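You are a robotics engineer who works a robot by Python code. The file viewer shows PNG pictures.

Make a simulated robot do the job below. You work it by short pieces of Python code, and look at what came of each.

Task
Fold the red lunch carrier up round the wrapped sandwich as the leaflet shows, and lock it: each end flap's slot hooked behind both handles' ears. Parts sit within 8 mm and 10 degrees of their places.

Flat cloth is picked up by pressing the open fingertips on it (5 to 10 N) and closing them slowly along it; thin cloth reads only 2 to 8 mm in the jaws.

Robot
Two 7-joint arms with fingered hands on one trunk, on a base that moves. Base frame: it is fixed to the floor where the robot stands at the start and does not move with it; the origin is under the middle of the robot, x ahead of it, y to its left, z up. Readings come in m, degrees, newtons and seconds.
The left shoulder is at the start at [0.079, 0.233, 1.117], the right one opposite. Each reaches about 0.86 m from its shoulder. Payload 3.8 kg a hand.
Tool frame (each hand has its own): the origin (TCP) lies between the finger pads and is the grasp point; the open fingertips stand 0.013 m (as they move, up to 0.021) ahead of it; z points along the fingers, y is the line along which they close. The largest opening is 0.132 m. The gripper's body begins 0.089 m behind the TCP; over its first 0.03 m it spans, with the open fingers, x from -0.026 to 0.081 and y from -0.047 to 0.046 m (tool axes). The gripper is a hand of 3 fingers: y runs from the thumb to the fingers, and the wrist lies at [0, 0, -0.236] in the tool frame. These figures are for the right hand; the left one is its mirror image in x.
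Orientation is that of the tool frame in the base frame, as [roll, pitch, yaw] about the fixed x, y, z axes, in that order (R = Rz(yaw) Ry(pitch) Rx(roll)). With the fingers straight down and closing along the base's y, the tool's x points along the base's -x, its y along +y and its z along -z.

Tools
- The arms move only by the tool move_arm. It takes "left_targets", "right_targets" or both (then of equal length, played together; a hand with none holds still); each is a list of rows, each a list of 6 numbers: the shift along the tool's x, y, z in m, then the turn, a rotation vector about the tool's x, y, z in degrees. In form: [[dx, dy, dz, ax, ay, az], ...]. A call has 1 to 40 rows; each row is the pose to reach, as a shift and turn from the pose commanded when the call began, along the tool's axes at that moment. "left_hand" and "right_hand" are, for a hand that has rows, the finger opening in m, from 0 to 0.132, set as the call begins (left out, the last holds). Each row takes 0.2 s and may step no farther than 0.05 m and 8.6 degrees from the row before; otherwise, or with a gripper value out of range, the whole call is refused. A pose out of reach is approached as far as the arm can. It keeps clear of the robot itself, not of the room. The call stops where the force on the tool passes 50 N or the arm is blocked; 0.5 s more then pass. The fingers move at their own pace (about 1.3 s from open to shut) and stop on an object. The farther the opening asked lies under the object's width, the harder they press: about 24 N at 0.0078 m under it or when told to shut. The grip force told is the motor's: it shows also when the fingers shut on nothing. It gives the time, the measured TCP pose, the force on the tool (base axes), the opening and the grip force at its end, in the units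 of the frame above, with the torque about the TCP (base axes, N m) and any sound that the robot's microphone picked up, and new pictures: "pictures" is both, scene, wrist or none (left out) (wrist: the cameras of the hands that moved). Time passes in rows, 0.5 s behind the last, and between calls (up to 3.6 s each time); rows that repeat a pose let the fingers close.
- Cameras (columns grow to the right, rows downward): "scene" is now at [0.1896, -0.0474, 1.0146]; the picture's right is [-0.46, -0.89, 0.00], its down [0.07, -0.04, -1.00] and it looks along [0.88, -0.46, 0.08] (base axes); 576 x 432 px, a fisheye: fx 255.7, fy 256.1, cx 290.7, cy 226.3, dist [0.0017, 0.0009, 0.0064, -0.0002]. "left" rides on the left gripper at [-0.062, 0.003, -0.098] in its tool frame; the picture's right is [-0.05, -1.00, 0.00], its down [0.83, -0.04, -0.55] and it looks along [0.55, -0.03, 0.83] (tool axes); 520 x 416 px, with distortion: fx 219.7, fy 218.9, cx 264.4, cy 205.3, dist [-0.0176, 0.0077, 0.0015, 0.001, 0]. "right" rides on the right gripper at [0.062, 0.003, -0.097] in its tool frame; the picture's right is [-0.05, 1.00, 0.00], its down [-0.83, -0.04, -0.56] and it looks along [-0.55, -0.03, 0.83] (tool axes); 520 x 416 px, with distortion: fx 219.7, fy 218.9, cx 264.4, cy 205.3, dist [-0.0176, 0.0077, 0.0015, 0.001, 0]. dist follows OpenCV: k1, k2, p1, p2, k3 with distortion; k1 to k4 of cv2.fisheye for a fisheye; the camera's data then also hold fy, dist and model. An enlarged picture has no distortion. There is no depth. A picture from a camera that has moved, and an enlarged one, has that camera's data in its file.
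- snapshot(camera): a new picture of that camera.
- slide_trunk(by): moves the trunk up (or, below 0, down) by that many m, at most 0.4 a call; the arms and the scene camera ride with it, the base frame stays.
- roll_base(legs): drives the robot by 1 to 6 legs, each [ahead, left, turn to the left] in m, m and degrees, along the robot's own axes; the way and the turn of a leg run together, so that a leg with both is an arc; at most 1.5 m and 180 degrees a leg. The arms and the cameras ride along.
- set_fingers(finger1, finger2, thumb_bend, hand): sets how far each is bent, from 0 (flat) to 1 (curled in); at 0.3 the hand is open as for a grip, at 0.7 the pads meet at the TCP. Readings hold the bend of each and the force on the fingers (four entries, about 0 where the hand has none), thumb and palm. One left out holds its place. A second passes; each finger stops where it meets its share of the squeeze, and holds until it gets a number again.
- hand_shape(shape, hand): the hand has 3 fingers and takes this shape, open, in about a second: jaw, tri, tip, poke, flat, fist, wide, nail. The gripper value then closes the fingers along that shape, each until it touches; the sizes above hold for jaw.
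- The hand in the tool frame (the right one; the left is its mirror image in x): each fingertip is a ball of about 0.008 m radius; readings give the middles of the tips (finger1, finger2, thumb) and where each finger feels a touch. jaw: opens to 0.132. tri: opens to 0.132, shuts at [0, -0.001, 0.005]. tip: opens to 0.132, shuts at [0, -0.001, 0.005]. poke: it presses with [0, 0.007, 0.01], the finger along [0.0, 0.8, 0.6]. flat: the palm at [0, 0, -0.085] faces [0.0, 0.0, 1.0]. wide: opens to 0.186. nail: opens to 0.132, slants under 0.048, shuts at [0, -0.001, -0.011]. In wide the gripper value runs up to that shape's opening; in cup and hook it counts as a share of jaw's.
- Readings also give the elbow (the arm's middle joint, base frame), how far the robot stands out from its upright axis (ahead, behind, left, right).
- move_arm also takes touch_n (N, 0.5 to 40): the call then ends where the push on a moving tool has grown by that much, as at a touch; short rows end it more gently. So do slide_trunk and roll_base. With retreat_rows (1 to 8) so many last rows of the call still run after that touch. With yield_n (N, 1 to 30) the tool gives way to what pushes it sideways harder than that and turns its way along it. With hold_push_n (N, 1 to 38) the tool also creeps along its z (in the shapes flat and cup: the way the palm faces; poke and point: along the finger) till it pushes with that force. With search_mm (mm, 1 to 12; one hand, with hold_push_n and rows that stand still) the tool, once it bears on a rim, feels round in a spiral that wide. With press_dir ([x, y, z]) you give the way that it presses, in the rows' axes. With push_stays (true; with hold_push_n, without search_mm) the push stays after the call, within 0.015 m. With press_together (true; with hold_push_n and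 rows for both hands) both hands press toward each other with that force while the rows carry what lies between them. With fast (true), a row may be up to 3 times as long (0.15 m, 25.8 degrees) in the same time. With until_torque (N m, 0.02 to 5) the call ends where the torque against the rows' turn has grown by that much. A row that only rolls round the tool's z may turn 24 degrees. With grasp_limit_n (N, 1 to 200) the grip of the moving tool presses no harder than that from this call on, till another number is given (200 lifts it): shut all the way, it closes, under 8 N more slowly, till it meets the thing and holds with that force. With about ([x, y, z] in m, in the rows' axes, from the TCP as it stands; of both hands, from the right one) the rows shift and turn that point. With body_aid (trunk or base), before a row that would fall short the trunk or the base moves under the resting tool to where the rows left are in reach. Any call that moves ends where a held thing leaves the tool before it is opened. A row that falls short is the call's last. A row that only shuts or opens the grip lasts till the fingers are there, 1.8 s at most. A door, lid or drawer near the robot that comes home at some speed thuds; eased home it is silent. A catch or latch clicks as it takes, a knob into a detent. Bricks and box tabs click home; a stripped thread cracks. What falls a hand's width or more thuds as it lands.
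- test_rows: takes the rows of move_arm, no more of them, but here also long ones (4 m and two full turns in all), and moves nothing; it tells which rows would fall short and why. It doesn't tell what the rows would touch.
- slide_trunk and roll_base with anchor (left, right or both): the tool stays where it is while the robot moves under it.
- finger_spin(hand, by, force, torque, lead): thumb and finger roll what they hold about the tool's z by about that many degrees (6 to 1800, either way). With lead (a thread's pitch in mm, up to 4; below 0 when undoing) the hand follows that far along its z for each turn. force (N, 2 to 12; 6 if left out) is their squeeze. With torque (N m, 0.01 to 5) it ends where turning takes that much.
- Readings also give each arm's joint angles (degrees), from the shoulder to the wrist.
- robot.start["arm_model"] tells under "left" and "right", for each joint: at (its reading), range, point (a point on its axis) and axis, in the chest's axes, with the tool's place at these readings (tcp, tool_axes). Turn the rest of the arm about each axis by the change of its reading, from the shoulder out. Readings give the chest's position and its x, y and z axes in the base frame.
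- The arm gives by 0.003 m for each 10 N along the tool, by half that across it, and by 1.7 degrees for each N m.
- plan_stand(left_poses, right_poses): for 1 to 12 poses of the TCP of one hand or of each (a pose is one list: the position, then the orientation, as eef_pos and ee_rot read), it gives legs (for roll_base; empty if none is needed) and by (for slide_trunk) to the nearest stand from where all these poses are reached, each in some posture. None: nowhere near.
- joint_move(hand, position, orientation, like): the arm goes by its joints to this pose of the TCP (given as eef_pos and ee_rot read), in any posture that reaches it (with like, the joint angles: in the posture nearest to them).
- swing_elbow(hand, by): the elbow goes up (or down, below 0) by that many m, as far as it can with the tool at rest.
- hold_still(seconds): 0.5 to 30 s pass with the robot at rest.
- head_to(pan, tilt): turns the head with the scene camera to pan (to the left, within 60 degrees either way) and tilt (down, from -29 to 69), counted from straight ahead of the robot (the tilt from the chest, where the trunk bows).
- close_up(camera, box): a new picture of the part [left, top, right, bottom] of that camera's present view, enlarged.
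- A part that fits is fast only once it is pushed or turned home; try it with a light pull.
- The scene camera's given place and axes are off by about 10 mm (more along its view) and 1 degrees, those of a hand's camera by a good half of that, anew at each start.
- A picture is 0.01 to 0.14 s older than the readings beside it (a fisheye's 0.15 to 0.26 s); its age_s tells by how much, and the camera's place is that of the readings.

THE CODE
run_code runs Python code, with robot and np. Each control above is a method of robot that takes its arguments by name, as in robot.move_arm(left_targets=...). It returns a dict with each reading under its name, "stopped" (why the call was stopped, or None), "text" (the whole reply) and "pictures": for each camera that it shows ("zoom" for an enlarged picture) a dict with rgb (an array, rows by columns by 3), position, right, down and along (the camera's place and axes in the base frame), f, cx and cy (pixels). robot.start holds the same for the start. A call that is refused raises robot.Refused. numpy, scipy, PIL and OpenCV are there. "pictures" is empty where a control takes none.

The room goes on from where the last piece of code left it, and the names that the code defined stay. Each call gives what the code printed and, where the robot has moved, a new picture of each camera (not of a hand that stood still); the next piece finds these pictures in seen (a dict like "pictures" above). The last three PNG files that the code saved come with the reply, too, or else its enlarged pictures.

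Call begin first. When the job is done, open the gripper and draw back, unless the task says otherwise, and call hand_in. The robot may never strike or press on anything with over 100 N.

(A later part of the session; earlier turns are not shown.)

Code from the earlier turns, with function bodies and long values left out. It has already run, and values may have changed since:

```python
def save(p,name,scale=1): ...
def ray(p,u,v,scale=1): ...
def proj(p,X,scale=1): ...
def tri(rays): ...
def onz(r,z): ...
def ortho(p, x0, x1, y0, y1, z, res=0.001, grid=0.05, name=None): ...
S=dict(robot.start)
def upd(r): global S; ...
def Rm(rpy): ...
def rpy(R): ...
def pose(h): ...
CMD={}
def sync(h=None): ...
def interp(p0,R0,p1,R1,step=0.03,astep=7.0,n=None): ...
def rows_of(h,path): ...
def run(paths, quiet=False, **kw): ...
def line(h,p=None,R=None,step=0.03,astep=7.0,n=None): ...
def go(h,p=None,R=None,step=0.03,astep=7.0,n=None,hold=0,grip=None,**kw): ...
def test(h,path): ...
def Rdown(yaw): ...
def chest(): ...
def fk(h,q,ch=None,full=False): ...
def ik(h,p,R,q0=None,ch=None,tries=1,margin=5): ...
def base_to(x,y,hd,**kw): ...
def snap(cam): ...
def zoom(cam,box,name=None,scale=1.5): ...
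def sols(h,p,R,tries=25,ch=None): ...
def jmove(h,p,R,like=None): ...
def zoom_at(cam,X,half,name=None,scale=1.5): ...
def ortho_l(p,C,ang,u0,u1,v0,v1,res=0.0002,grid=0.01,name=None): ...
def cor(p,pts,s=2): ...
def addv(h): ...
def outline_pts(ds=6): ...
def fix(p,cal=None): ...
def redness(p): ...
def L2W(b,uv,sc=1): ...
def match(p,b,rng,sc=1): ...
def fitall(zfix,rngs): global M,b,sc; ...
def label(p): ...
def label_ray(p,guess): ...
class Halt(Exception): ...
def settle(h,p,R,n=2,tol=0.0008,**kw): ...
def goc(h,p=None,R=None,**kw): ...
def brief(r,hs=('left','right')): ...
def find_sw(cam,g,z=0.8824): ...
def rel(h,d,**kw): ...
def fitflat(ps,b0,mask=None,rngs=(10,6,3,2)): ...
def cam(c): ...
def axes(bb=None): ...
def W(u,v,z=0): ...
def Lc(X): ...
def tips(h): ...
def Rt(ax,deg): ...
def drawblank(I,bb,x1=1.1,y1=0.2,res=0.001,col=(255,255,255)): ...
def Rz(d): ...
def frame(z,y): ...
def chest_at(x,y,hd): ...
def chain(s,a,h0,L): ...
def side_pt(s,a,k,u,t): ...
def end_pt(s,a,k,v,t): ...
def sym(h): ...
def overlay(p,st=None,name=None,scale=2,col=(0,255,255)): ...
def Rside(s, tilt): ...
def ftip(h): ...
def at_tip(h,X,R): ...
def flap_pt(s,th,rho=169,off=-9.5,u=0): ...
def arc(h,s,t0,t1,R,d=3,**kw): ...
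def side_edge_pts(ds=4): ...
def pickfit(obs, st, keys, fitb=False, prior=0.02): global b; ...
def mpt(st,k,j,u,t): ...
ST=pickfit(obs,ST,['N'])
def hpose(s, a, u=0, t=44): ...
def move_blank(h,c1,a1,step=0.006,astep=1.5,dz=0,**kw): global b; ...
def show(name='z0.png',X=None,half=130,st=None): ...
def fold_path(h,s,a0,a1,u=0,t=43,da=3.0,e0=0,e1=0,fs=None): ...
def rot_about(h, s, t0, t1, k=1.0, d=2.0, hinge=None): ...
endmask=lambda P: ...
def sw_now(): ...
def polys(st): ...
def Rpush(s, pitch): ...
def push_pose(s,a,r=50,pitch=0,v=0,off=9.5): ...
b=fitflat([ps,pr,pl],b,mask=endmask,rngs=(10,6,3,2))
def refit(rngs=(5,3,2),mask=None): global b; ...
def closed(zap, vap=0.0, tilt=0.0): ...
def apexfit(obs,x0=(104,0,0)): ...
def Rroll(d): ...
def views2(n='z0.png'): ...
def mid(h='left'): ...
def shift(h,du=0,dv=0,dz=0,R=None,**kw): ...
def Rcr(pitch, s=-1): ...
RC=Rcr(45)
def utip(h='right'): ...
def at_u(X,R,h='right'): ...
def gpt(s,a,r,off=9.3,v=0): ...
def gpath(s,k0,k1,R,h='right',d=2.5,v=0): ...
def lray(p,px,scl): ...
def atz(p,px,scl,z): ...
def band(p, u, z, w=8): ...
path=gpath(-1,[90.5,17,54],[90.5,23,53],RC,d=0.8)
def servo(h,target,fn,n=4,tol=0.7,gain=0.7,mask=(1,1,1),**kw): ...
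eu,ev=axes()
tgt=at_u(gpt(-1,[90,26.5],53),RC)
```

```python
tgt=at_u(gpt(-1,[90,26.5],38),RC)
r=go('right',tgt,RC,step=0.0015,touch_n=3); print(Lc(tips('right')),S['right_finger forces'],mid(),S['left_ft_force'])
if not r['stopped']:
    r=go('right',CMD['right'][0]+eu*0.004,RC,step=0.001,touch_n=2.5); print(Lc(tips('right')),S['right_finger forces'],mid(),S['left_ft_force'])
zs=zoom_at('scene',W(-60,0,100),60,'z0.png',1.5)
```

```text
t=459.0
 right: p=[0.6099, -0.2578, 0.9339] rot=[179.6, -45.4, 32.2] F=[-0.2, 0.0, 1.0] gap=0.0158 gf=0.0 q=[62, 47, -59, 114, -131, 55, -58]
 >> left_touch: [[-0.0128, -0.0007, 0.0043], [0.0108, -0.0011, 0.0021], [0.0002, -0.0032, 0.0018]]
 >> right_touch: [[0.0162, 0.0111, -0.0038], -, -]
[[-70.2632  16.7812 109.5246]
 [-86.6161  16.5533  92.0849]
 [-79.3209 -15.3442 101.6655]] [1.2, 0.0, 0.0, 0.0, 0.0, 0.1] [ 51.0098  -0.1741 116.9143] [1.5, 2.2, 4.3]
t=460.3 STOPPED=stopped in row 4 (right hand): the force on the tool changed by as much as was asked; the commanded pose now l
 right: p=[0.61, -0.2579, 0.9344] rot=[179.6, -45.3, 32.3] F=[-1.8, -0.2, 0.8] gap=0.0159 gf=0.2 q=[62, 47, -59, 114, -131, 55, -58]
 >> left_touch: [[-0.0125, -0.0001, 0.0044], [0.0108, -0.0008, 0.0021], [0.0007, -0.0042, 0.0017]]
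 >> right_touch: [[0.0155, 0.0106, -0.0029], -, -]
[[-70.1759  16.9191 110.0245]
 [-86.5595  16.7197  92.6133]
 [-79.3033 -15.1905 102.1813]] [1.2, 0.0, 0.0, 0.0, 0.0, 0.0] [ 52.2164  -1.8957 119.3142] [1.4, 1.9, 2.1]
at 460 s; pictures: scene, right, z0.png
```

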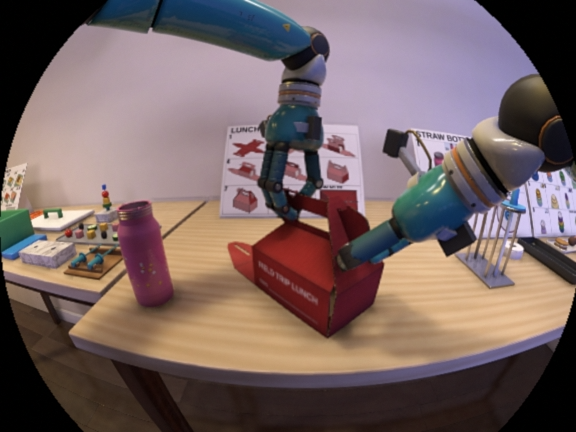

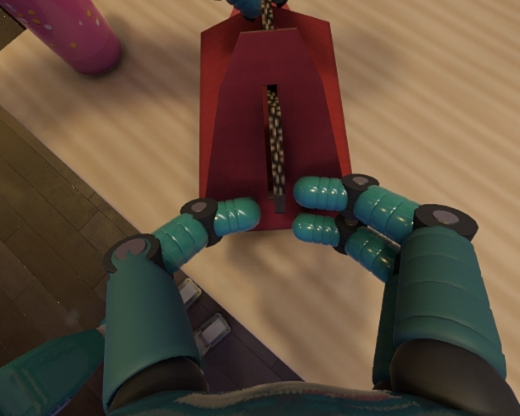

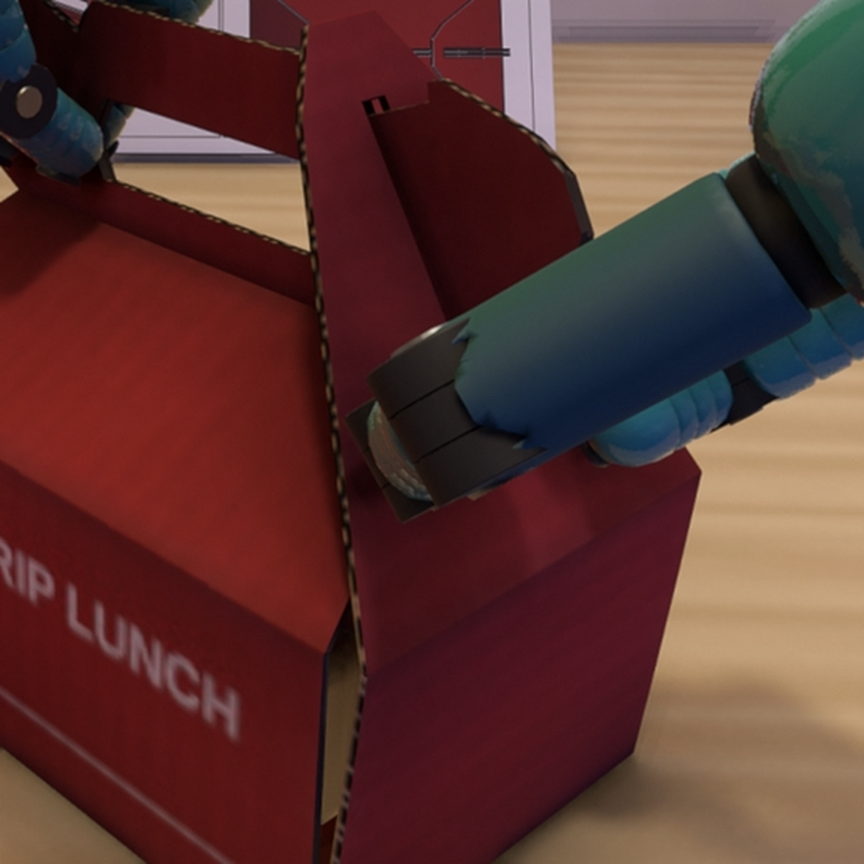

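```python
sync('left')
for i in range(4):
    r=shift('left',0,0.4 if mid()[1]<-0.5 else 0,1.5,quiet=True,step=0.0015,hold=4); print(mid().round(1),r.get('left_mean force'),S['right_finger forces'][:2])
    if r['left_mean force'][2]<0.3: break
zs=zoom_at('scene',W(-60,0,100),60,'z0.png',1.5)
```

```text
[ 51.7   0.2 124.3] [0.73, 0.98, 0.05] [1.8, 0.0]
at 462 s; pictures: scene, left, z0.png
```

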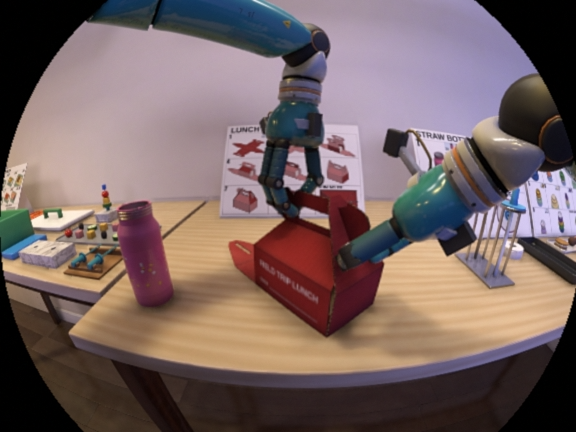

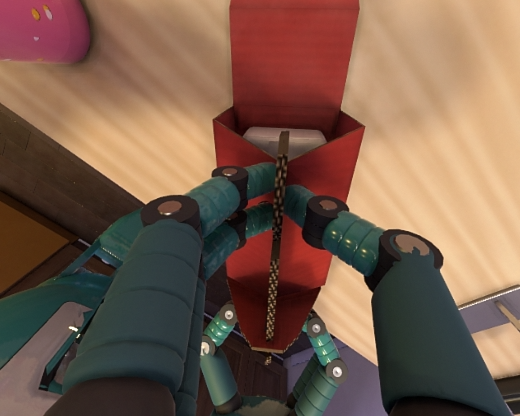

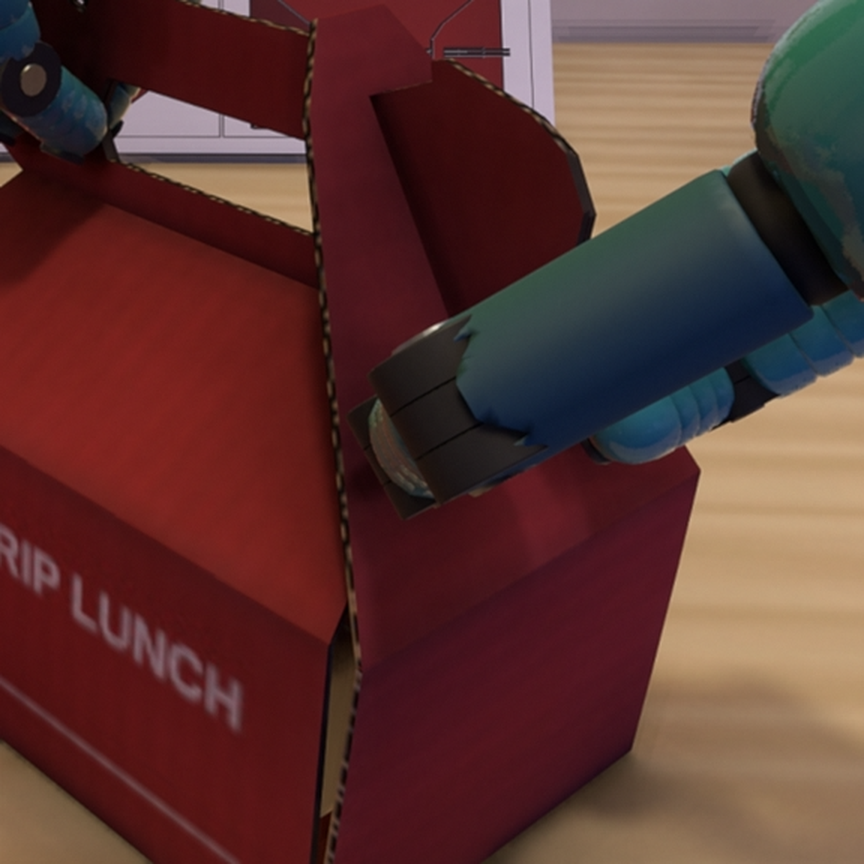

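```python
sync('right')
r=go('right',at_u(gpt(-1,[86,31],14),RC),RC,step=0.002,touch_n=4); print(Lc(tips('right')),S['right_finger forces'][:2])
r=go('right',CMD['right'][0]+eu*0.008,RC,step=0.001,touch_n=3); print(Lc(tips('right')),S['right_finger forces'][:2],mid())
zs=zoom_at('scene',W(-60,0,100),60,'z0.png',1.5)
sync('right'); shift('right',-35,0,5,step=0.004)
zs=zoom_at('scene',W(-60,0,100),60,'z1.png',1.5); print(mid(),S['left_ft_force'])
```

```text
t=465.1
 right: p=[0.5946, -0.2654, 0.9144] rot=[179.8, -45.2, 32.2] F=[0.7, -0.4, -0.6] gap=0.0161 gf=0.0 q=[59, 49, -60, 116, -134, 53, -57]
 >> left_touch: [[-0.0117, 0.0002, 0.004], [0.0113, -0.0011, 0.0023], [0.0003, -0.0053, 0.0023]]
[[ -87.1598   15.0665   89.9858]
 [-103.5739   14.8364   72.6037]
 [ -96.3243  -17.0555   82.2375]] [0.0, 0.0]
t=467.7 STOPPED=stopped in row 9 (right hand): the force on the tool changed by as much as was asked; the commanded pose now l
 right: p=[0.6008, -0.2615, 0.9158] rot=[179.8, -45.2, 32.2] F=[0.0, -1.4, 1.2] gap=0.0162 gf=0.1 q=[60, 48, -60, 115, -133, 53, -58]
 >> left_touch: [[-0.0123, -0.0016, 0.004], [0.0114, -0.0014, 0.0023], [0.0002, -0.0045, 0.0023]]
 >> right_touch: [[0.0148, 0.01, -0.0041], -, -]
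[[-79.8352  15.0846  91.3858]
 [-96.2493  14.8545  74.0037]
 [-88.9997 -17.0374  83.6375]] [1.3, 0.0] [ 51.9932   1.0508 124.2331]
t=469.9
 right: p=[0.5728, -0.2816, 0.9236] rot=[179.2, -45.7, 32.5] F=[1.0, -1.1, 0.3] gap=0.016 gf=0.0 q=[57, 54, -58, 122, -134, 53, -57]
 >> left_mean force: [0.04, -0.05, -0.04]
 >> left_touch: [[-0.0124, -0.0002, 0.0037], [0.011, -0.001, 0.0026], [-0.0004, -0.0046, 0.0015]]
 >> right_mean force: [-0.03, 0.46, -0.12]
[ 51.9397   1.1353 124.0331] [0.6, 0.5, -0.3]
at 470 s; pictures: scene, right, z0.png, z1.png
```

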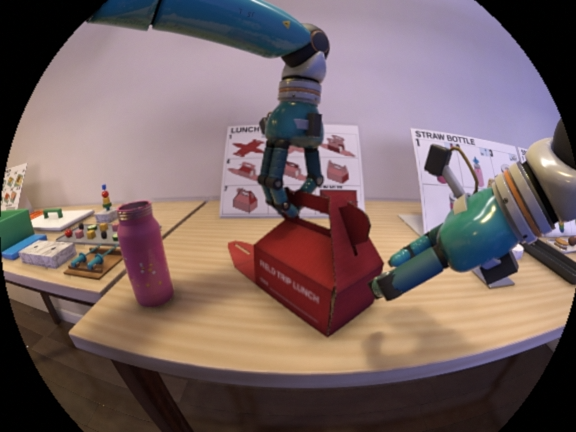

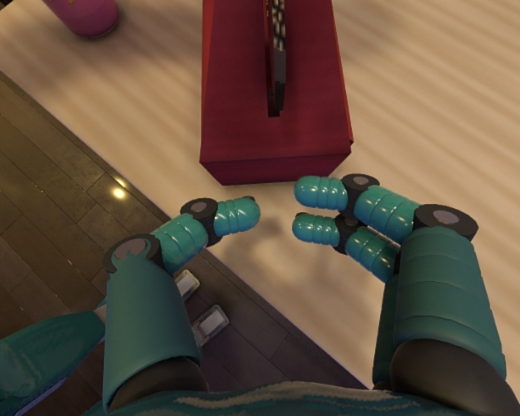

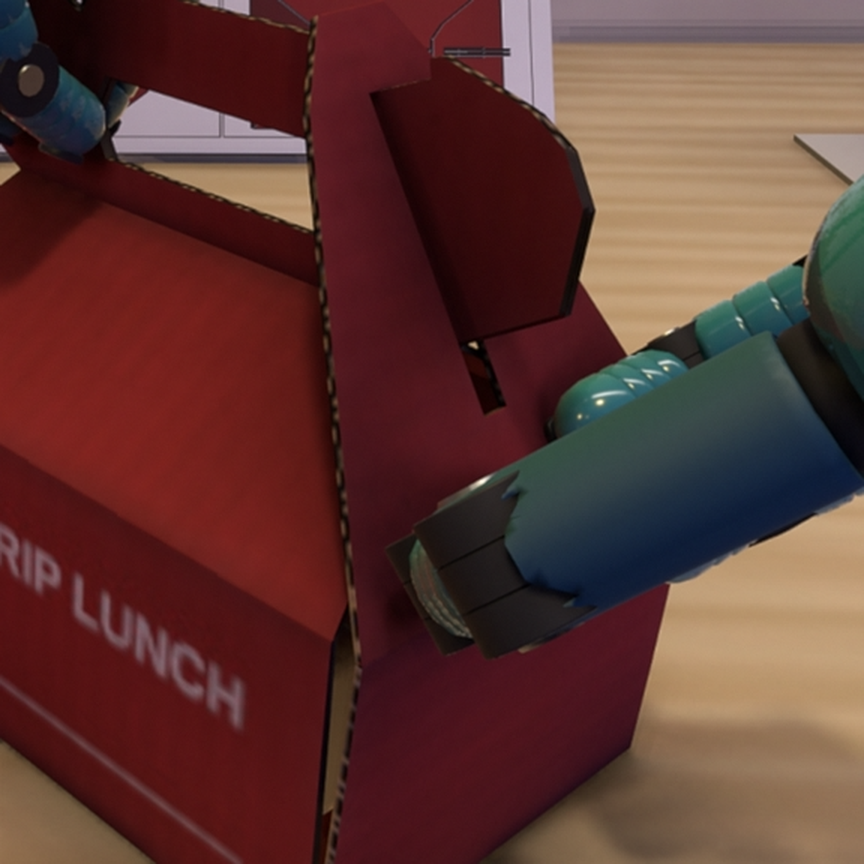

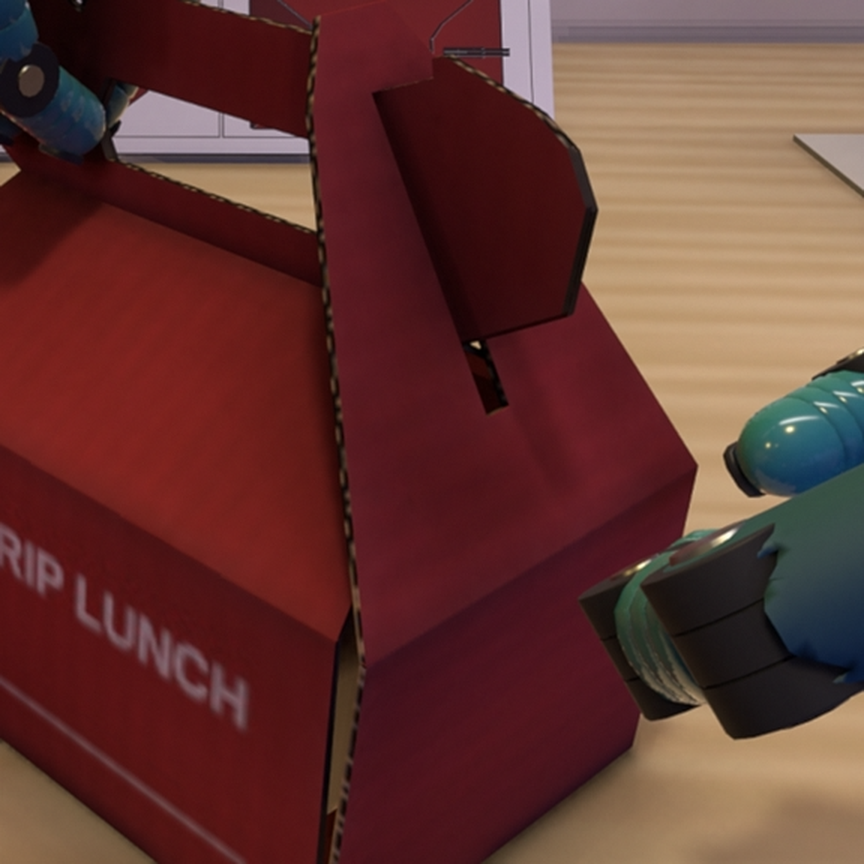

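```python
def genfit(obs,x0,keys,fixb=False):
    # x: du,dv,dang, apex z,v,tilt, then end angles
    global b
    b0=b.copy(); eu,ev=axes(b0)
    def unpack(x):
        global b
        b=b0.copy(); b[:3]+=(eu*x[0]+ev*x[1])/1000; b[3]+=np.radians(x[2])
        s2=dict(ST); s2.update(closed(*x[3:6]))
        for i,k in enumerate(keys): s2[k]=list(x[6+2*i:8+2*i])
        return s2
    x0=np.array(x0,float); w=np.r_[[5 if fixb else .15]*3,.05,.2,.2,[.02]*(2*len(keys))]
    def res(x):
        s2=unpack(x); r=[]
        for p,px,scl,k,j,u,t in obs:
            X=(mpt(s2,'F',j,u,t)+mpt(s2,'N',j,u,t))/2 if k=='M' else mpt(s2,k,j,u,t)
            r+=list((proj(fix(p),W(*X),scl)[0]-px)/scl*220/p['f'])
        return np.r_[r,(x-x0)*w]
    x=x0.copy()
    for i in range(12):
        r0=res(x); J=np.stack([(res(x+e*0.3)-res(x-e*0.3))/0.6 for e in np.eye(len(x))],1); x-=np.linalg.lstsq(J,r0,rcond=None)[0]
    r0=res(x); ST.update(unpack(x)); print('du,dv,dang',x[:3].round(1),'apex',x[3:6].round(1),{k:np.round(ST[k],1) for k in ['F','N']+keys},'res',r0[:2*len(obs)].round(1)); return x
obs=[(zs,(362,665),1.5,'R',1,-49.7,0),(zs,(696,465),1.5,'R',1,49.7,0),(zs,(633,747),1.5,'R',0,49.7,0),(zs,(337,641),1.5,'N',1,-78.3,0),(zs,(486,414),1.5,'R',1,-3.2,26.5),
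     (zs,(570,316),1.5,'M',2,-83.5,13),(zs,(593,209),1.5,'M',2,-86,33),(zs,(317,18),1.5,'R',1,-9,103)]
x=genfit(obs,[0,0,0,104,0,0,86,31],['R'])
goc('right',W(-130,0,175),Rcr(55),step=0.015)
pr=cam('right'); overlay(pr,name='z0.png',scale=2); overlay(zs,name='z1.png',scale=1.5)
```

```text
du,dv,dang [1.6 0.8 0.5] apex [102.1   1.2  -1.4] {'F': array([ 89.2,  56.9, -54.7]), 'N': array([ 91.1,  55. , -57.6]), 'R': array([85.8, 34.5])} res [ 0.  -0.3  0.2 -0.1 -0.2 -0.1 -0.1  0.3 -0.2  0.4  0.  -0.1  0.2 -0.   0.1  0. ]
t=471.8
 right: p=[0.561, -0.2912, 1.0205] rot=[179.5, -35.3, 33.0] F=[0.2, -0.3, 0.3] gap=0.016 gf=0.1 q=[73, 57, -54, 122, -109, 69, -60]
 >> left_touch: [[-0.0118, 0.0, 0.0039], [0.0109, -0.001, 0.0026], [-0.0002, -0.0047, 0.0018]]
at 472 s; pictures: scene, right, z0.png, z1.png
```

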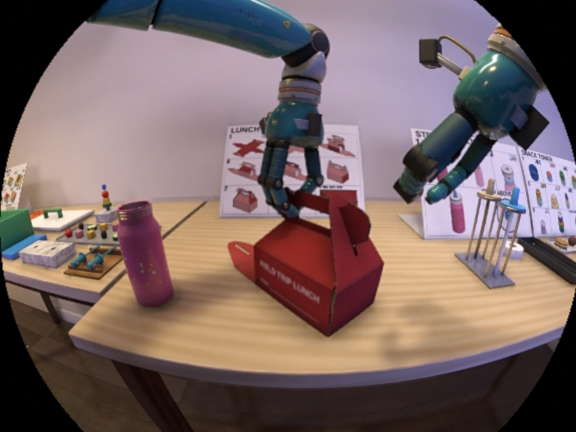

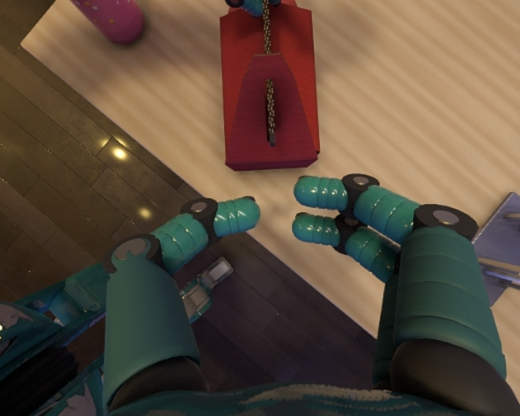

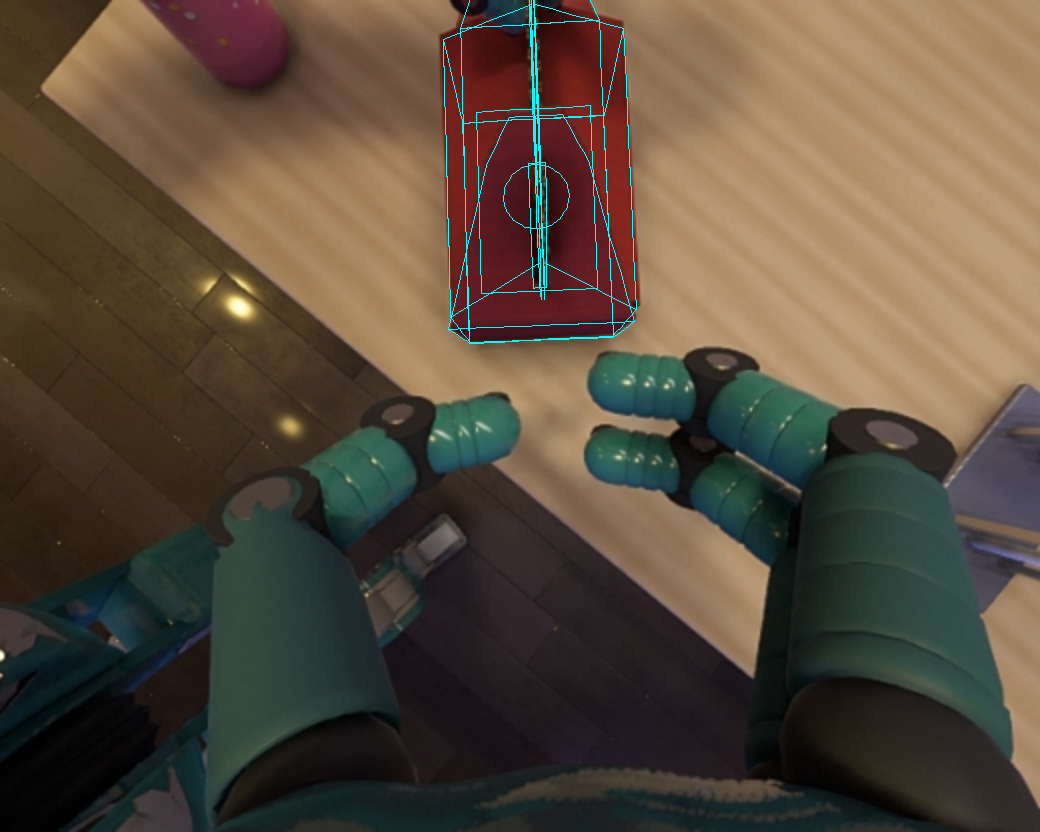

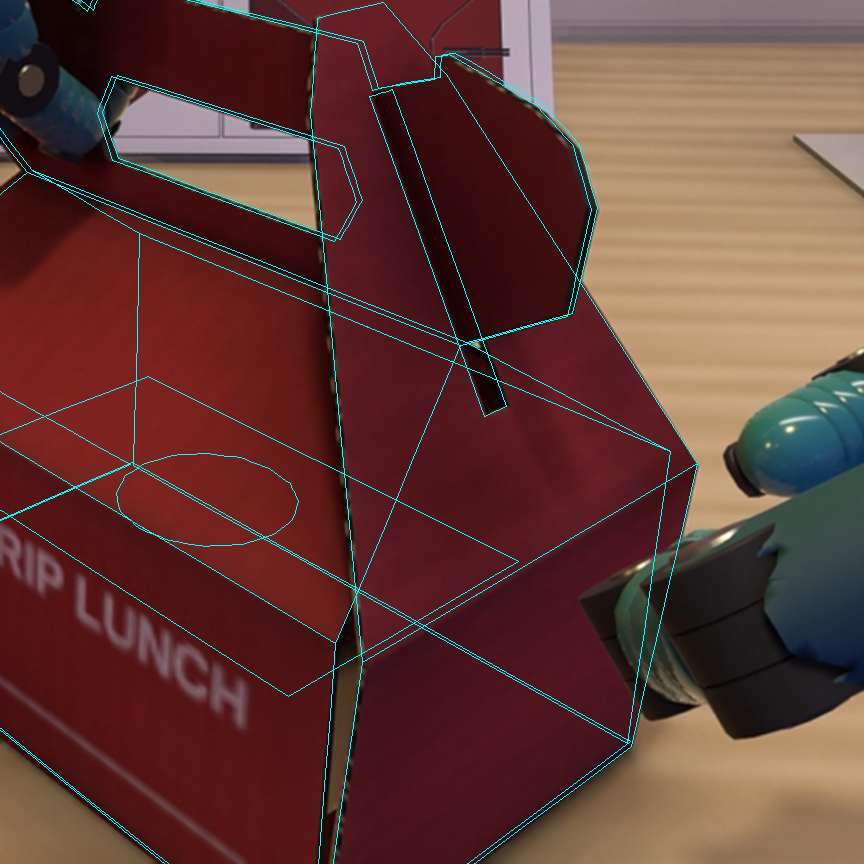

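```python
r=upd(robot.hand_shape(shape='jaw',hand='right'))
RE=Rcr(60)
def ear_tcp(R,u=-70,z=131,v=1.0): return W(u,v,z)-R[:,2]*0.0045
goc('right',ear_tcp(RE)-RE[:,2]*0.05,RE,grip=0.03,step=0.015,hold=5)
goc('right',ear_tcp(RE)-RE[:,2]*0.006,RE,step=0.006,touch_n=3)
servo('right',[-70.5,1.0,131.5],lambda:mid('right'),tol=1.0); print(Lc(tips('right')))
zs=zoom_at('scene',W(-60,0,110),60,'z0.png',1.5)
```

```text
t=474.8
 right: p=[0.5895, -0.2741, 1.0235] rot=[179.6, -30.7, 33.0] F=[0.1, 0.2, 1.0] gap=0.0308 gf=0.1 q=[79, 50, -56, 112, -106, 74, -62]
 >> left_mean force: [0.09, 0.35, -0.08]
 >> left_touch: [[-0.012, -0.0001, 0.0037], [0.0105, -0.0013, 0.0017], [0.0003, -0.0047, 0.002]]
 >> right_mean force: [-0.15, -0.13, -0.17]
t=477.1
 right: p=[0.607, -0.2602, 0.9867] rot=[179.6, -30.6, 33.0] F=[-0.7, 1.1, 0.7] gap=0.0305 gf=0.1 q=[77, 45, -59, 108, -110, 71, -63]
 >> left_touch: [[-0.0118, -0.0003, 0.0041], [0.0106, -0.0009, 0.0014], [0.0006, -0.0044, 0.0019]]
[-71.2   1.9 133.7] [-0.3, -0.1, -0.7] [0.1226, -0.1054, 1.1851]
[-70.9   2.8 131.7] [-0.3, -0.7, 0.8] [0.1226, -0.1054, 1.1851]
[-71.    2.4 131.7] [0.0, -0.3, 0.4] [0.1226, -0.1054, 1.1851]
[-69.6  -0.8 131.8] [0.0, -1.0, -0.9] [0.1226, -0.1054, 1.1851]
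[[-59.3329  23.3014 137.7473]
 [-79.6445  22.1817 125.3312]
 [-69.7132 -24.262  132.0041]]
at 481 s; pictures: scene, right, z0.png
```

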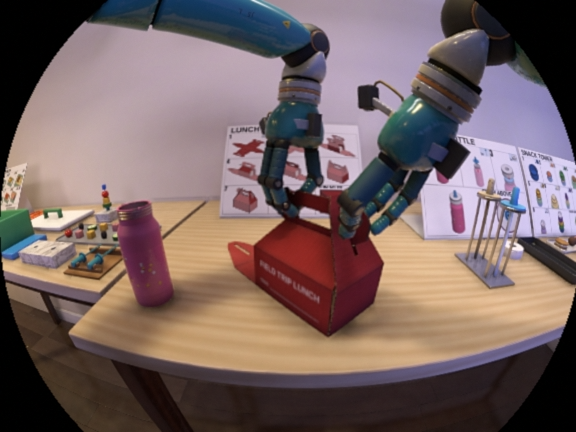

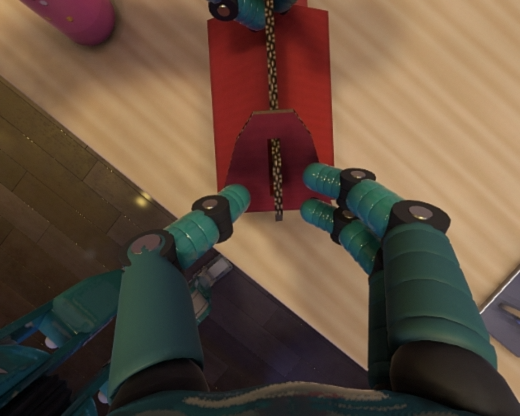

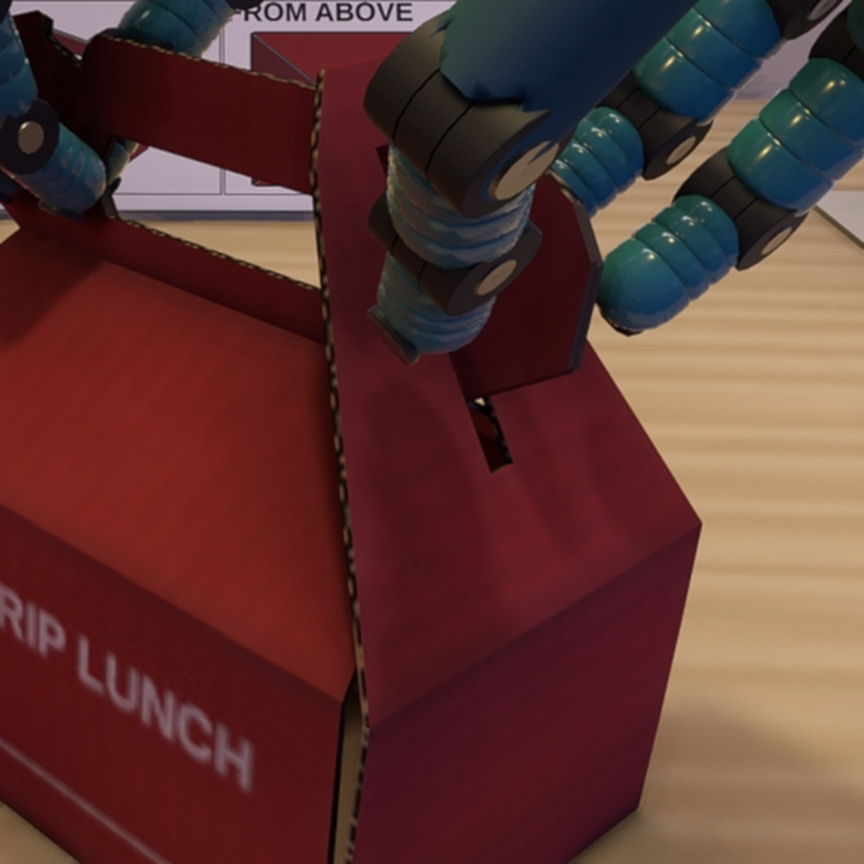

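```python
r=go('right',hold=6,grip=0.0); print(Lc(tips('right')),S['right_finger forces'])
assert min(S['right_finger forces'][0],S['right_finger forces'][1])>3
zs=zoom_at('scene',W(-60,0,110),60,'z0.png',1.5)
r=go('left',hold=4,grip=0.04)
shift('left',10,0,70,step=0.012)
print(mid('right'),S['right_ft_force'])
zs=show('z1.png',X=W(0,0,80),half=90)
```

```text
t=484.1
 right: p=[0.6104, -0.2573, 0.9764] rot=[179.5, -30.7, 33.0] F=[0.7, 0.1, -0.4] gap=0.0017 gf=23.9 q=[76, 44, -60, 107, -112, 70, -62]
 >> left_mean force: [0.1, 0.45, 0.04]
 >> left_touch: [[-0.0122, -0.0004, 0.0037], [0.0103, -0.0002, 0.001], [-0.0005, -0.0049, 0.0022]]
 >> right_mean force: [-0.12, -0.38, 0.14]
 >> right_touch: [[0.0119, 0.0008, 0.0049], [-0.0117, 0.0006, 0.0052], [0.0006, -0.0033, 0.0037]]
[[-57.6745   4.9094 137.2296]
 [-78.6527   6.0859 125.3637]
 [-69.4325  -9.1667 133.0447]] [11.6, 9.6, 0.0, 0.1, 20.5, 0.0]
t=486.9
 left: p=[0.7123, -0.1891, 0.9765] rot=[174.8, 1.9, -148.9] F=[0.1, 0.1, -0.2] gap=0.0397 gf=0.0 q=[104, 29, -94, 53, -72, 86, 1]
 >> left_mean force: [0.1, 0.08, -0.02]
 >> right_mean force: [-0.05, -0.21, 0.0]
 >> right_touch: [[0.0121, 0.0012, 0.0051], [-0.0126, 0.0005, 0.0056], [0.0007, -0.0031, 0.0037]]
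t=489.5
 left: p=[0.7208, -0.184, 1.0414] rot=[174.7, 1.9, -148.9] F=[0.0, 0.1, -0.3] gap=0.0397 gf=0.0 q=[108, 30, -92, 48, -70, 93, -3]
 >> left_mean force: [0.21, 0.1, -0.02]
 >> right_mean force: [0.05, -0.15, -0.11]
 >> right_touch: [[0.0115, 0.0009, 0.0051], [-0.0119, 0.0012, 0.005], [-0.0005, -0.0029, 0.003]]
[-69.9681  -1.0152 131.4031] [0.2, -0.6, 0.2]
at 490 s; pictures: scene, right, left, z0.png, z1.png
```

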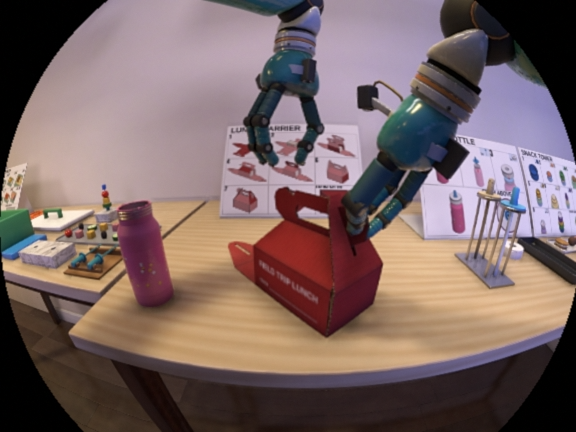

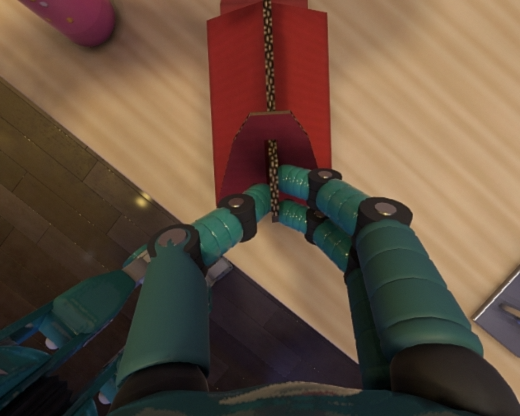

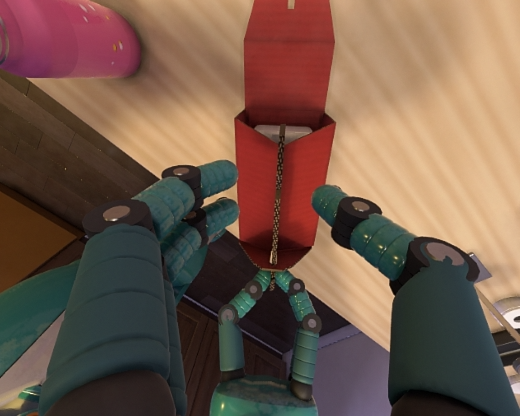

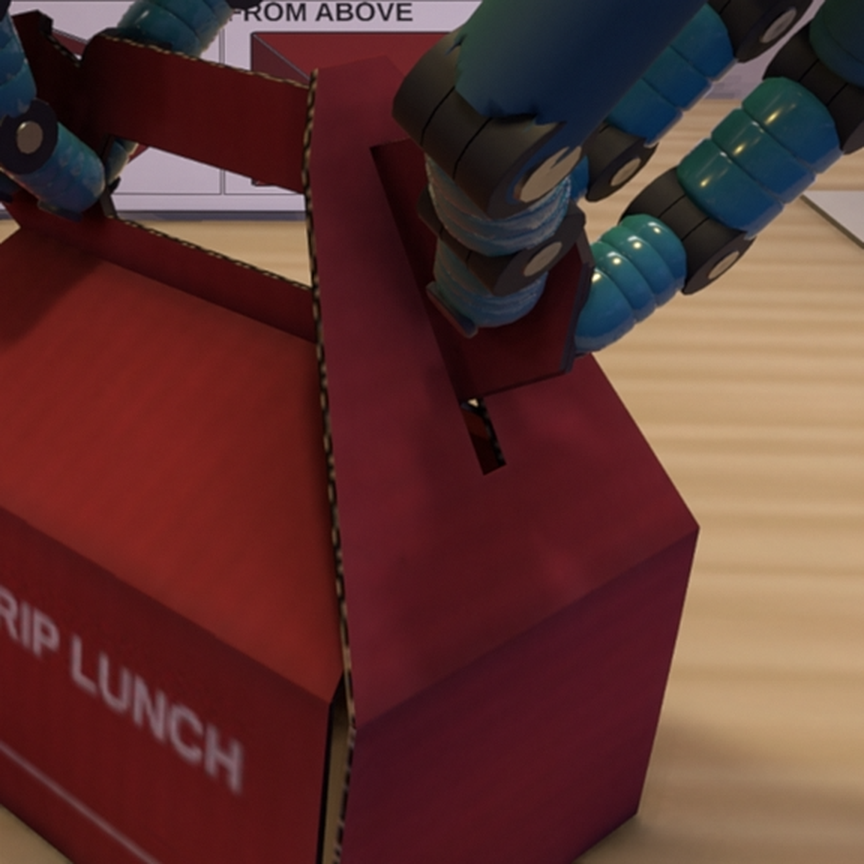

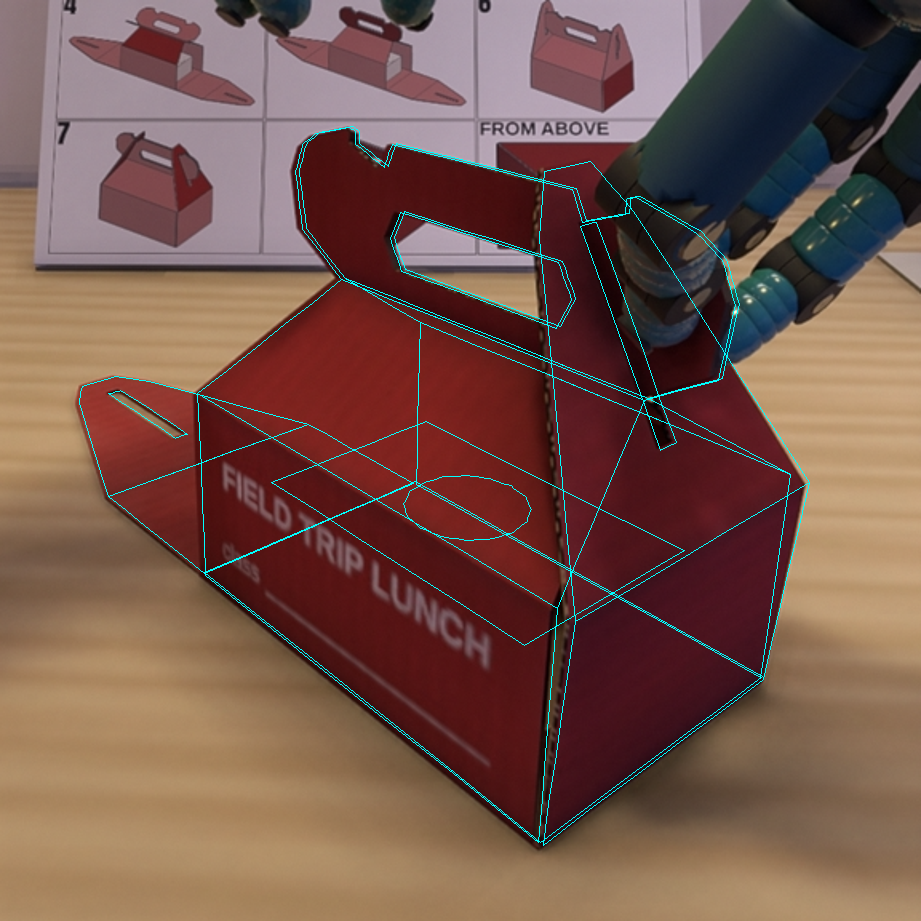

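```python
goc('left',W(70,-10,290),Rside(-1,0))
goc('left',[0.60,0.08,1.16],Rdown(40))
move_blank('right',[0.635,-0.268],np.degrees(b[3]),step=0.004)
r=base_to(0.135,-0.21,3,anchor='right')
r=upd(robot.head_to(pan=-5,tilt=20))
Lmask=lambda P:(abs(P[:,1])<0.051)&(P[:,0]>0.085)
zs=show('z1.png',X=W(40,0,60),half=110); print(mid('right'))
```

```text
t=490.7
 left: p=[0.7241, -0.1734, 1.1271] rot=[179.9, -0.3, -147.5] F=[0.0, 0.1, -0.6] gap=0.0397 gf=0.0 q=[114, 35, -88, 49, -67, 96, -4]
 >> right_touch: [[0.0104, 0.0012, 0.0037], [-0.0127, 0.0011, 0.0048], [0.0001, -0.0026, 0.0033]]
t=494.0
 left: p=[0.6022, 0.079, 1.1575] rot=[-179.9, -0.3, -140.3] F=[0.1, 0.7, -0.6] gap=0.0398 gf=0.0 q=[116, 88, -86, 107, -64, 98, 10]
 >> right_touch: [[0.0109, 0.0017, 0.0044], [-0.0119, 0.0013, 0.0044], [-0.0003, -0.0032, 0.0036]]
t=497.4
 right: p=[0.5719, -0.3069, 0.9764] rot=[179.6, -30.7, 33.0] F=[0.5, 0.4, 0.3] gap=0.001 gf=24.3 q=[72, 55, -57, 116, -109, 69, -64]
 >> right_touch: [[0.0106, -0.0003, 0.0034], [-0.0115, 0.0014, 0.0036], [0.0, -0.0031, 0.0042]]
t=503.0
 left: p=[0.5068, 0.1256, 1.1578] rot=[-180.0, -0.2, -120.6] F=[0.3, 1.1, -0.2] gap=0.0398 gf=0.1 q=[116, 88, -86, 107, -64, 98, 10]
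 right: p=[0.5741, -0.3078, 0.9768] rot=[179.9, -30.5, 32.8] F=[-0.5, 0.4, 0.6] gap=0.0012 gf=24.1 q=[68, 63, -56, 131, -118, 76, -38]
 >> right_touch: [[0.011, -0.0009, 0.0038], [-0.0121, 0.0014, 0.0035], [0.0001, -0.0031, 0.0043]]
[0.1397, -0.2106, 2.7] [0.462, 0.28, 0.574, 0.533] [0.1163, -0.2105, 1.184]
[-70.935   -1.1536 132.7172]
at 504 s; pictures: scene, right, left, z1.png
```

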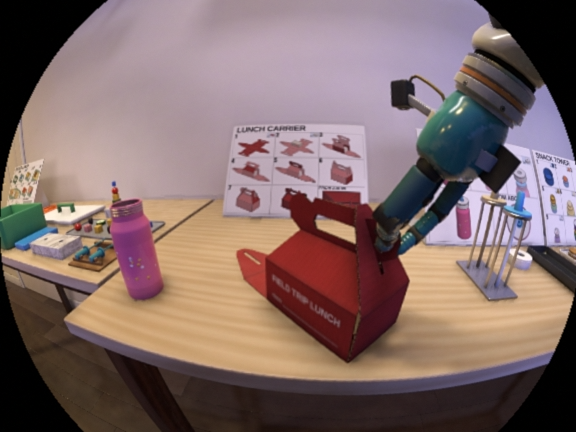

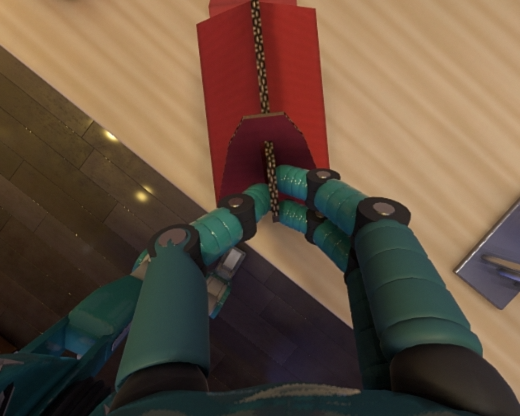

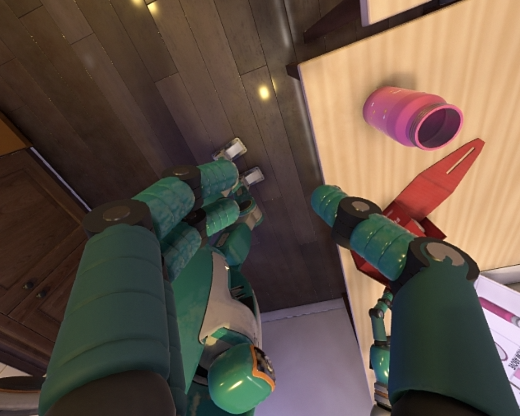

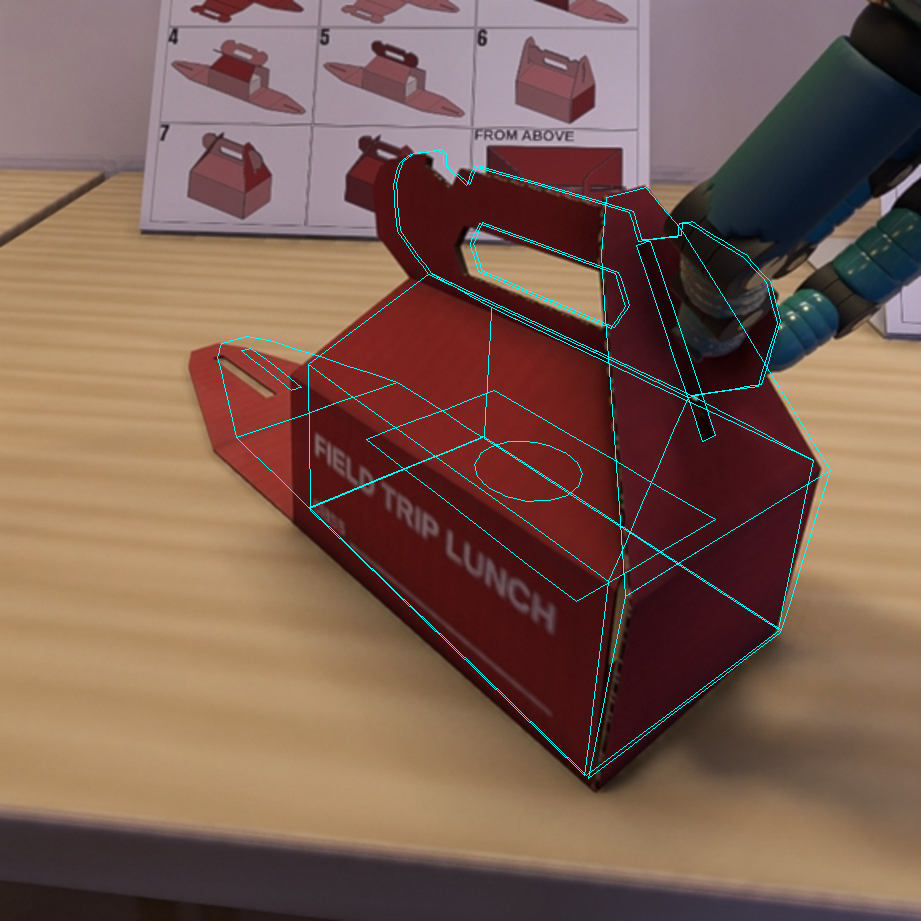

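```python
move_blank('right',[0.638,-0.287],np.degrees(b[3])+12,step=0.004,astep=1.5)
move_blank('right',[0.638,-0.287],-15,astep=1.8)
pl=cam('left'); overlay(pl,name='z0.png',scale=1.6)
```

```text
t=506.2
 right: p=[0.5865, -0.3381, 0.9811] rot=[179.6, -30.4, 44.9] F=[0.5, -0.1, -1.1] gap=0.0011 gf=23.8 q=[65, 71, -54, 126, -107, 66, -61]
 >> right_touch: [[0.0113, 0.0002, 0.0039], [-0.0121, 0.0009, 0.005], [-0.0001, -0.003, 0.0039]]
t=509.9
 right: p=[0.6199, -0.3569, 0.9825] rot=[179.8, -30.5, 75.1] F=[0.4, -0.1, -1.1] gap=0.0007 gf=24.0 q=[64, 69, -51, 106, -82, 66, -115]
 >> right_touch: [[0.011, 0.0006, 0.0037], [-0.012, 0.0009, 0.0038], [0.0, -0.0029, 0.004]]
at 510 s; pictures: scene, right, z0.png
```

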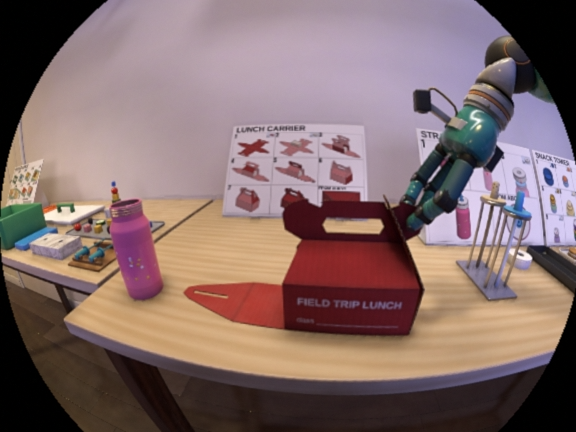

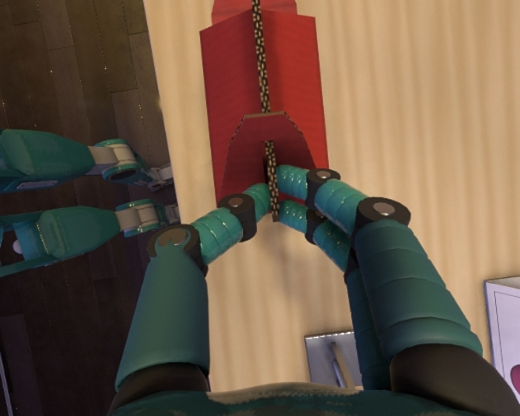

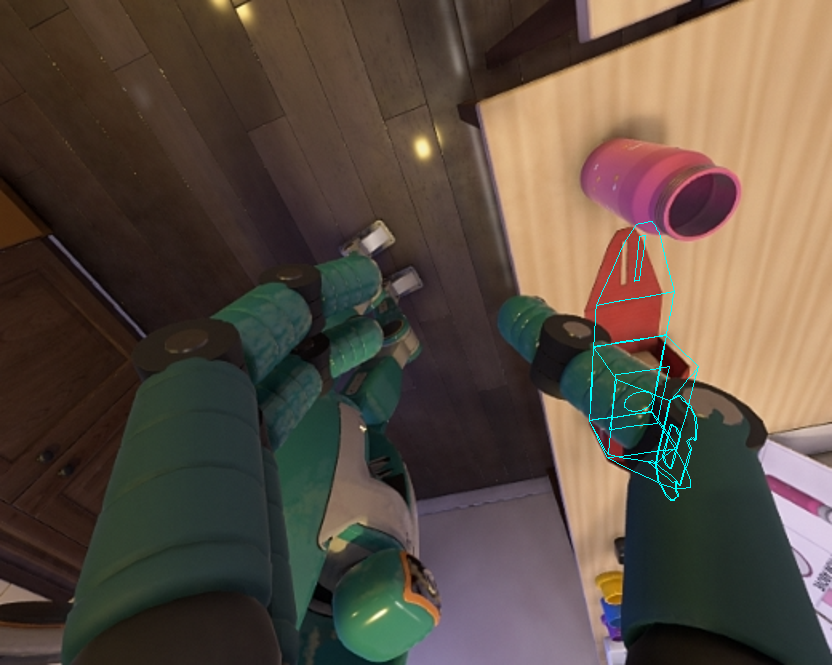

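```python
shift('right',0,0,-5); print(S['right_eef_pos'])
p0,R0=CMD['right']; c0=b[:3].copy()
q=np.array(S['right_joint angles'])
for da in (10,20,30,40,50):
    P=np.r_[0.635,-0.27,c0[2]]+Rz(da)@(p0-c0); R=Rz(da)@R0
    print(da,[(round(m),qq.round(0).tolist()) for m,qq,e in sols('right',P,R,8)[:2]], ik('right',P,R,q0=q,margin=1)[0])
```

```text
t=511.0
 right: p=[0.6188, -0.3578, 0.9771] rot=[179.7, -30.5, 75.1] F=[0.3, -0.4, 0.2] gap=0.0007 gf=23.9 q=[64, 69, -51, 106, -82, 66, -115]
 >> left_mean force: [0.14, -0.01, -0.24]
 >> right_mean force: [-0.23, -0.32, 0.82]
 >> right_touch: [[0.0106, 0.0007, 0.0045], [-0.012, 0.001, 0.0053], [0.0009, -0.0025, 0.0036]]
[0.6188, -0.3578, 0.9771]
10 [(44, [66.0, 64.0, -52.0, 98.0, -78.0, 70.0, -128.0]), (42, [72.0, 66.0, -61.0, 99.0, -74.0, 65.0, -130.0])] (np.float64(1.101385322867131e-06), array([  65.8441,   63.5736,  -51.5924,   98.2771,  -78.3647,   70.4676, -128.127 ]))
20 [(40, [88.0, 66.0, -84.0, 89.0, 124.0, -61.0, 30.0]), (30, [68.0, 59.0, -51.0, 89.0, -75.0, 77.0, -142.0])] (np.float64(2.3204684745604794e-06), array([  67.8522,   59.0587,  -51.2076,   88.9961,  -74.951 ,   77.02  , -142.2637]))
30 [(17, [71.0, 54.0, -51.0, 79.0, -73.0, 84.0, -155.0]), (9, [89.0, 60.0, -84.0, 79.0, -53.0, 69.0, -163.0])] (np.float64(3.6769698539897406e-06), array([  70.7143,   53.8587,  -51.4035,   78.9216,  -73.2816,   84.018 , -155.4433]))
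40 [(19, [100.0, 53.0, -104.0, 68.0, 145.0, -70.0, -4.0]), (14, [113.0, -4.0, 132.0, 68.0, 89.0, 101.0, 120.0])] (np.float64(5.476838847618533e-06), array([  74.3106,   48.0668,  -52.1712,   67.8945,  -73.0383,   90.9728, -168.3314]))
50 [(27, [88.0, 46.0, -76.0, 56.0, 124.0, -88.0, -6.0]), (15, [77.0, 40.0, -48.0, 55.0, 102.0, -100.0, -1.0])] (np.float64(2.0518746625331543), array([  69.9331,   38.1362,  -34.3119,   64.7533,  -89.7868,  104.2605, -171.    ]))
at 511 s; pictures: scene, right
```

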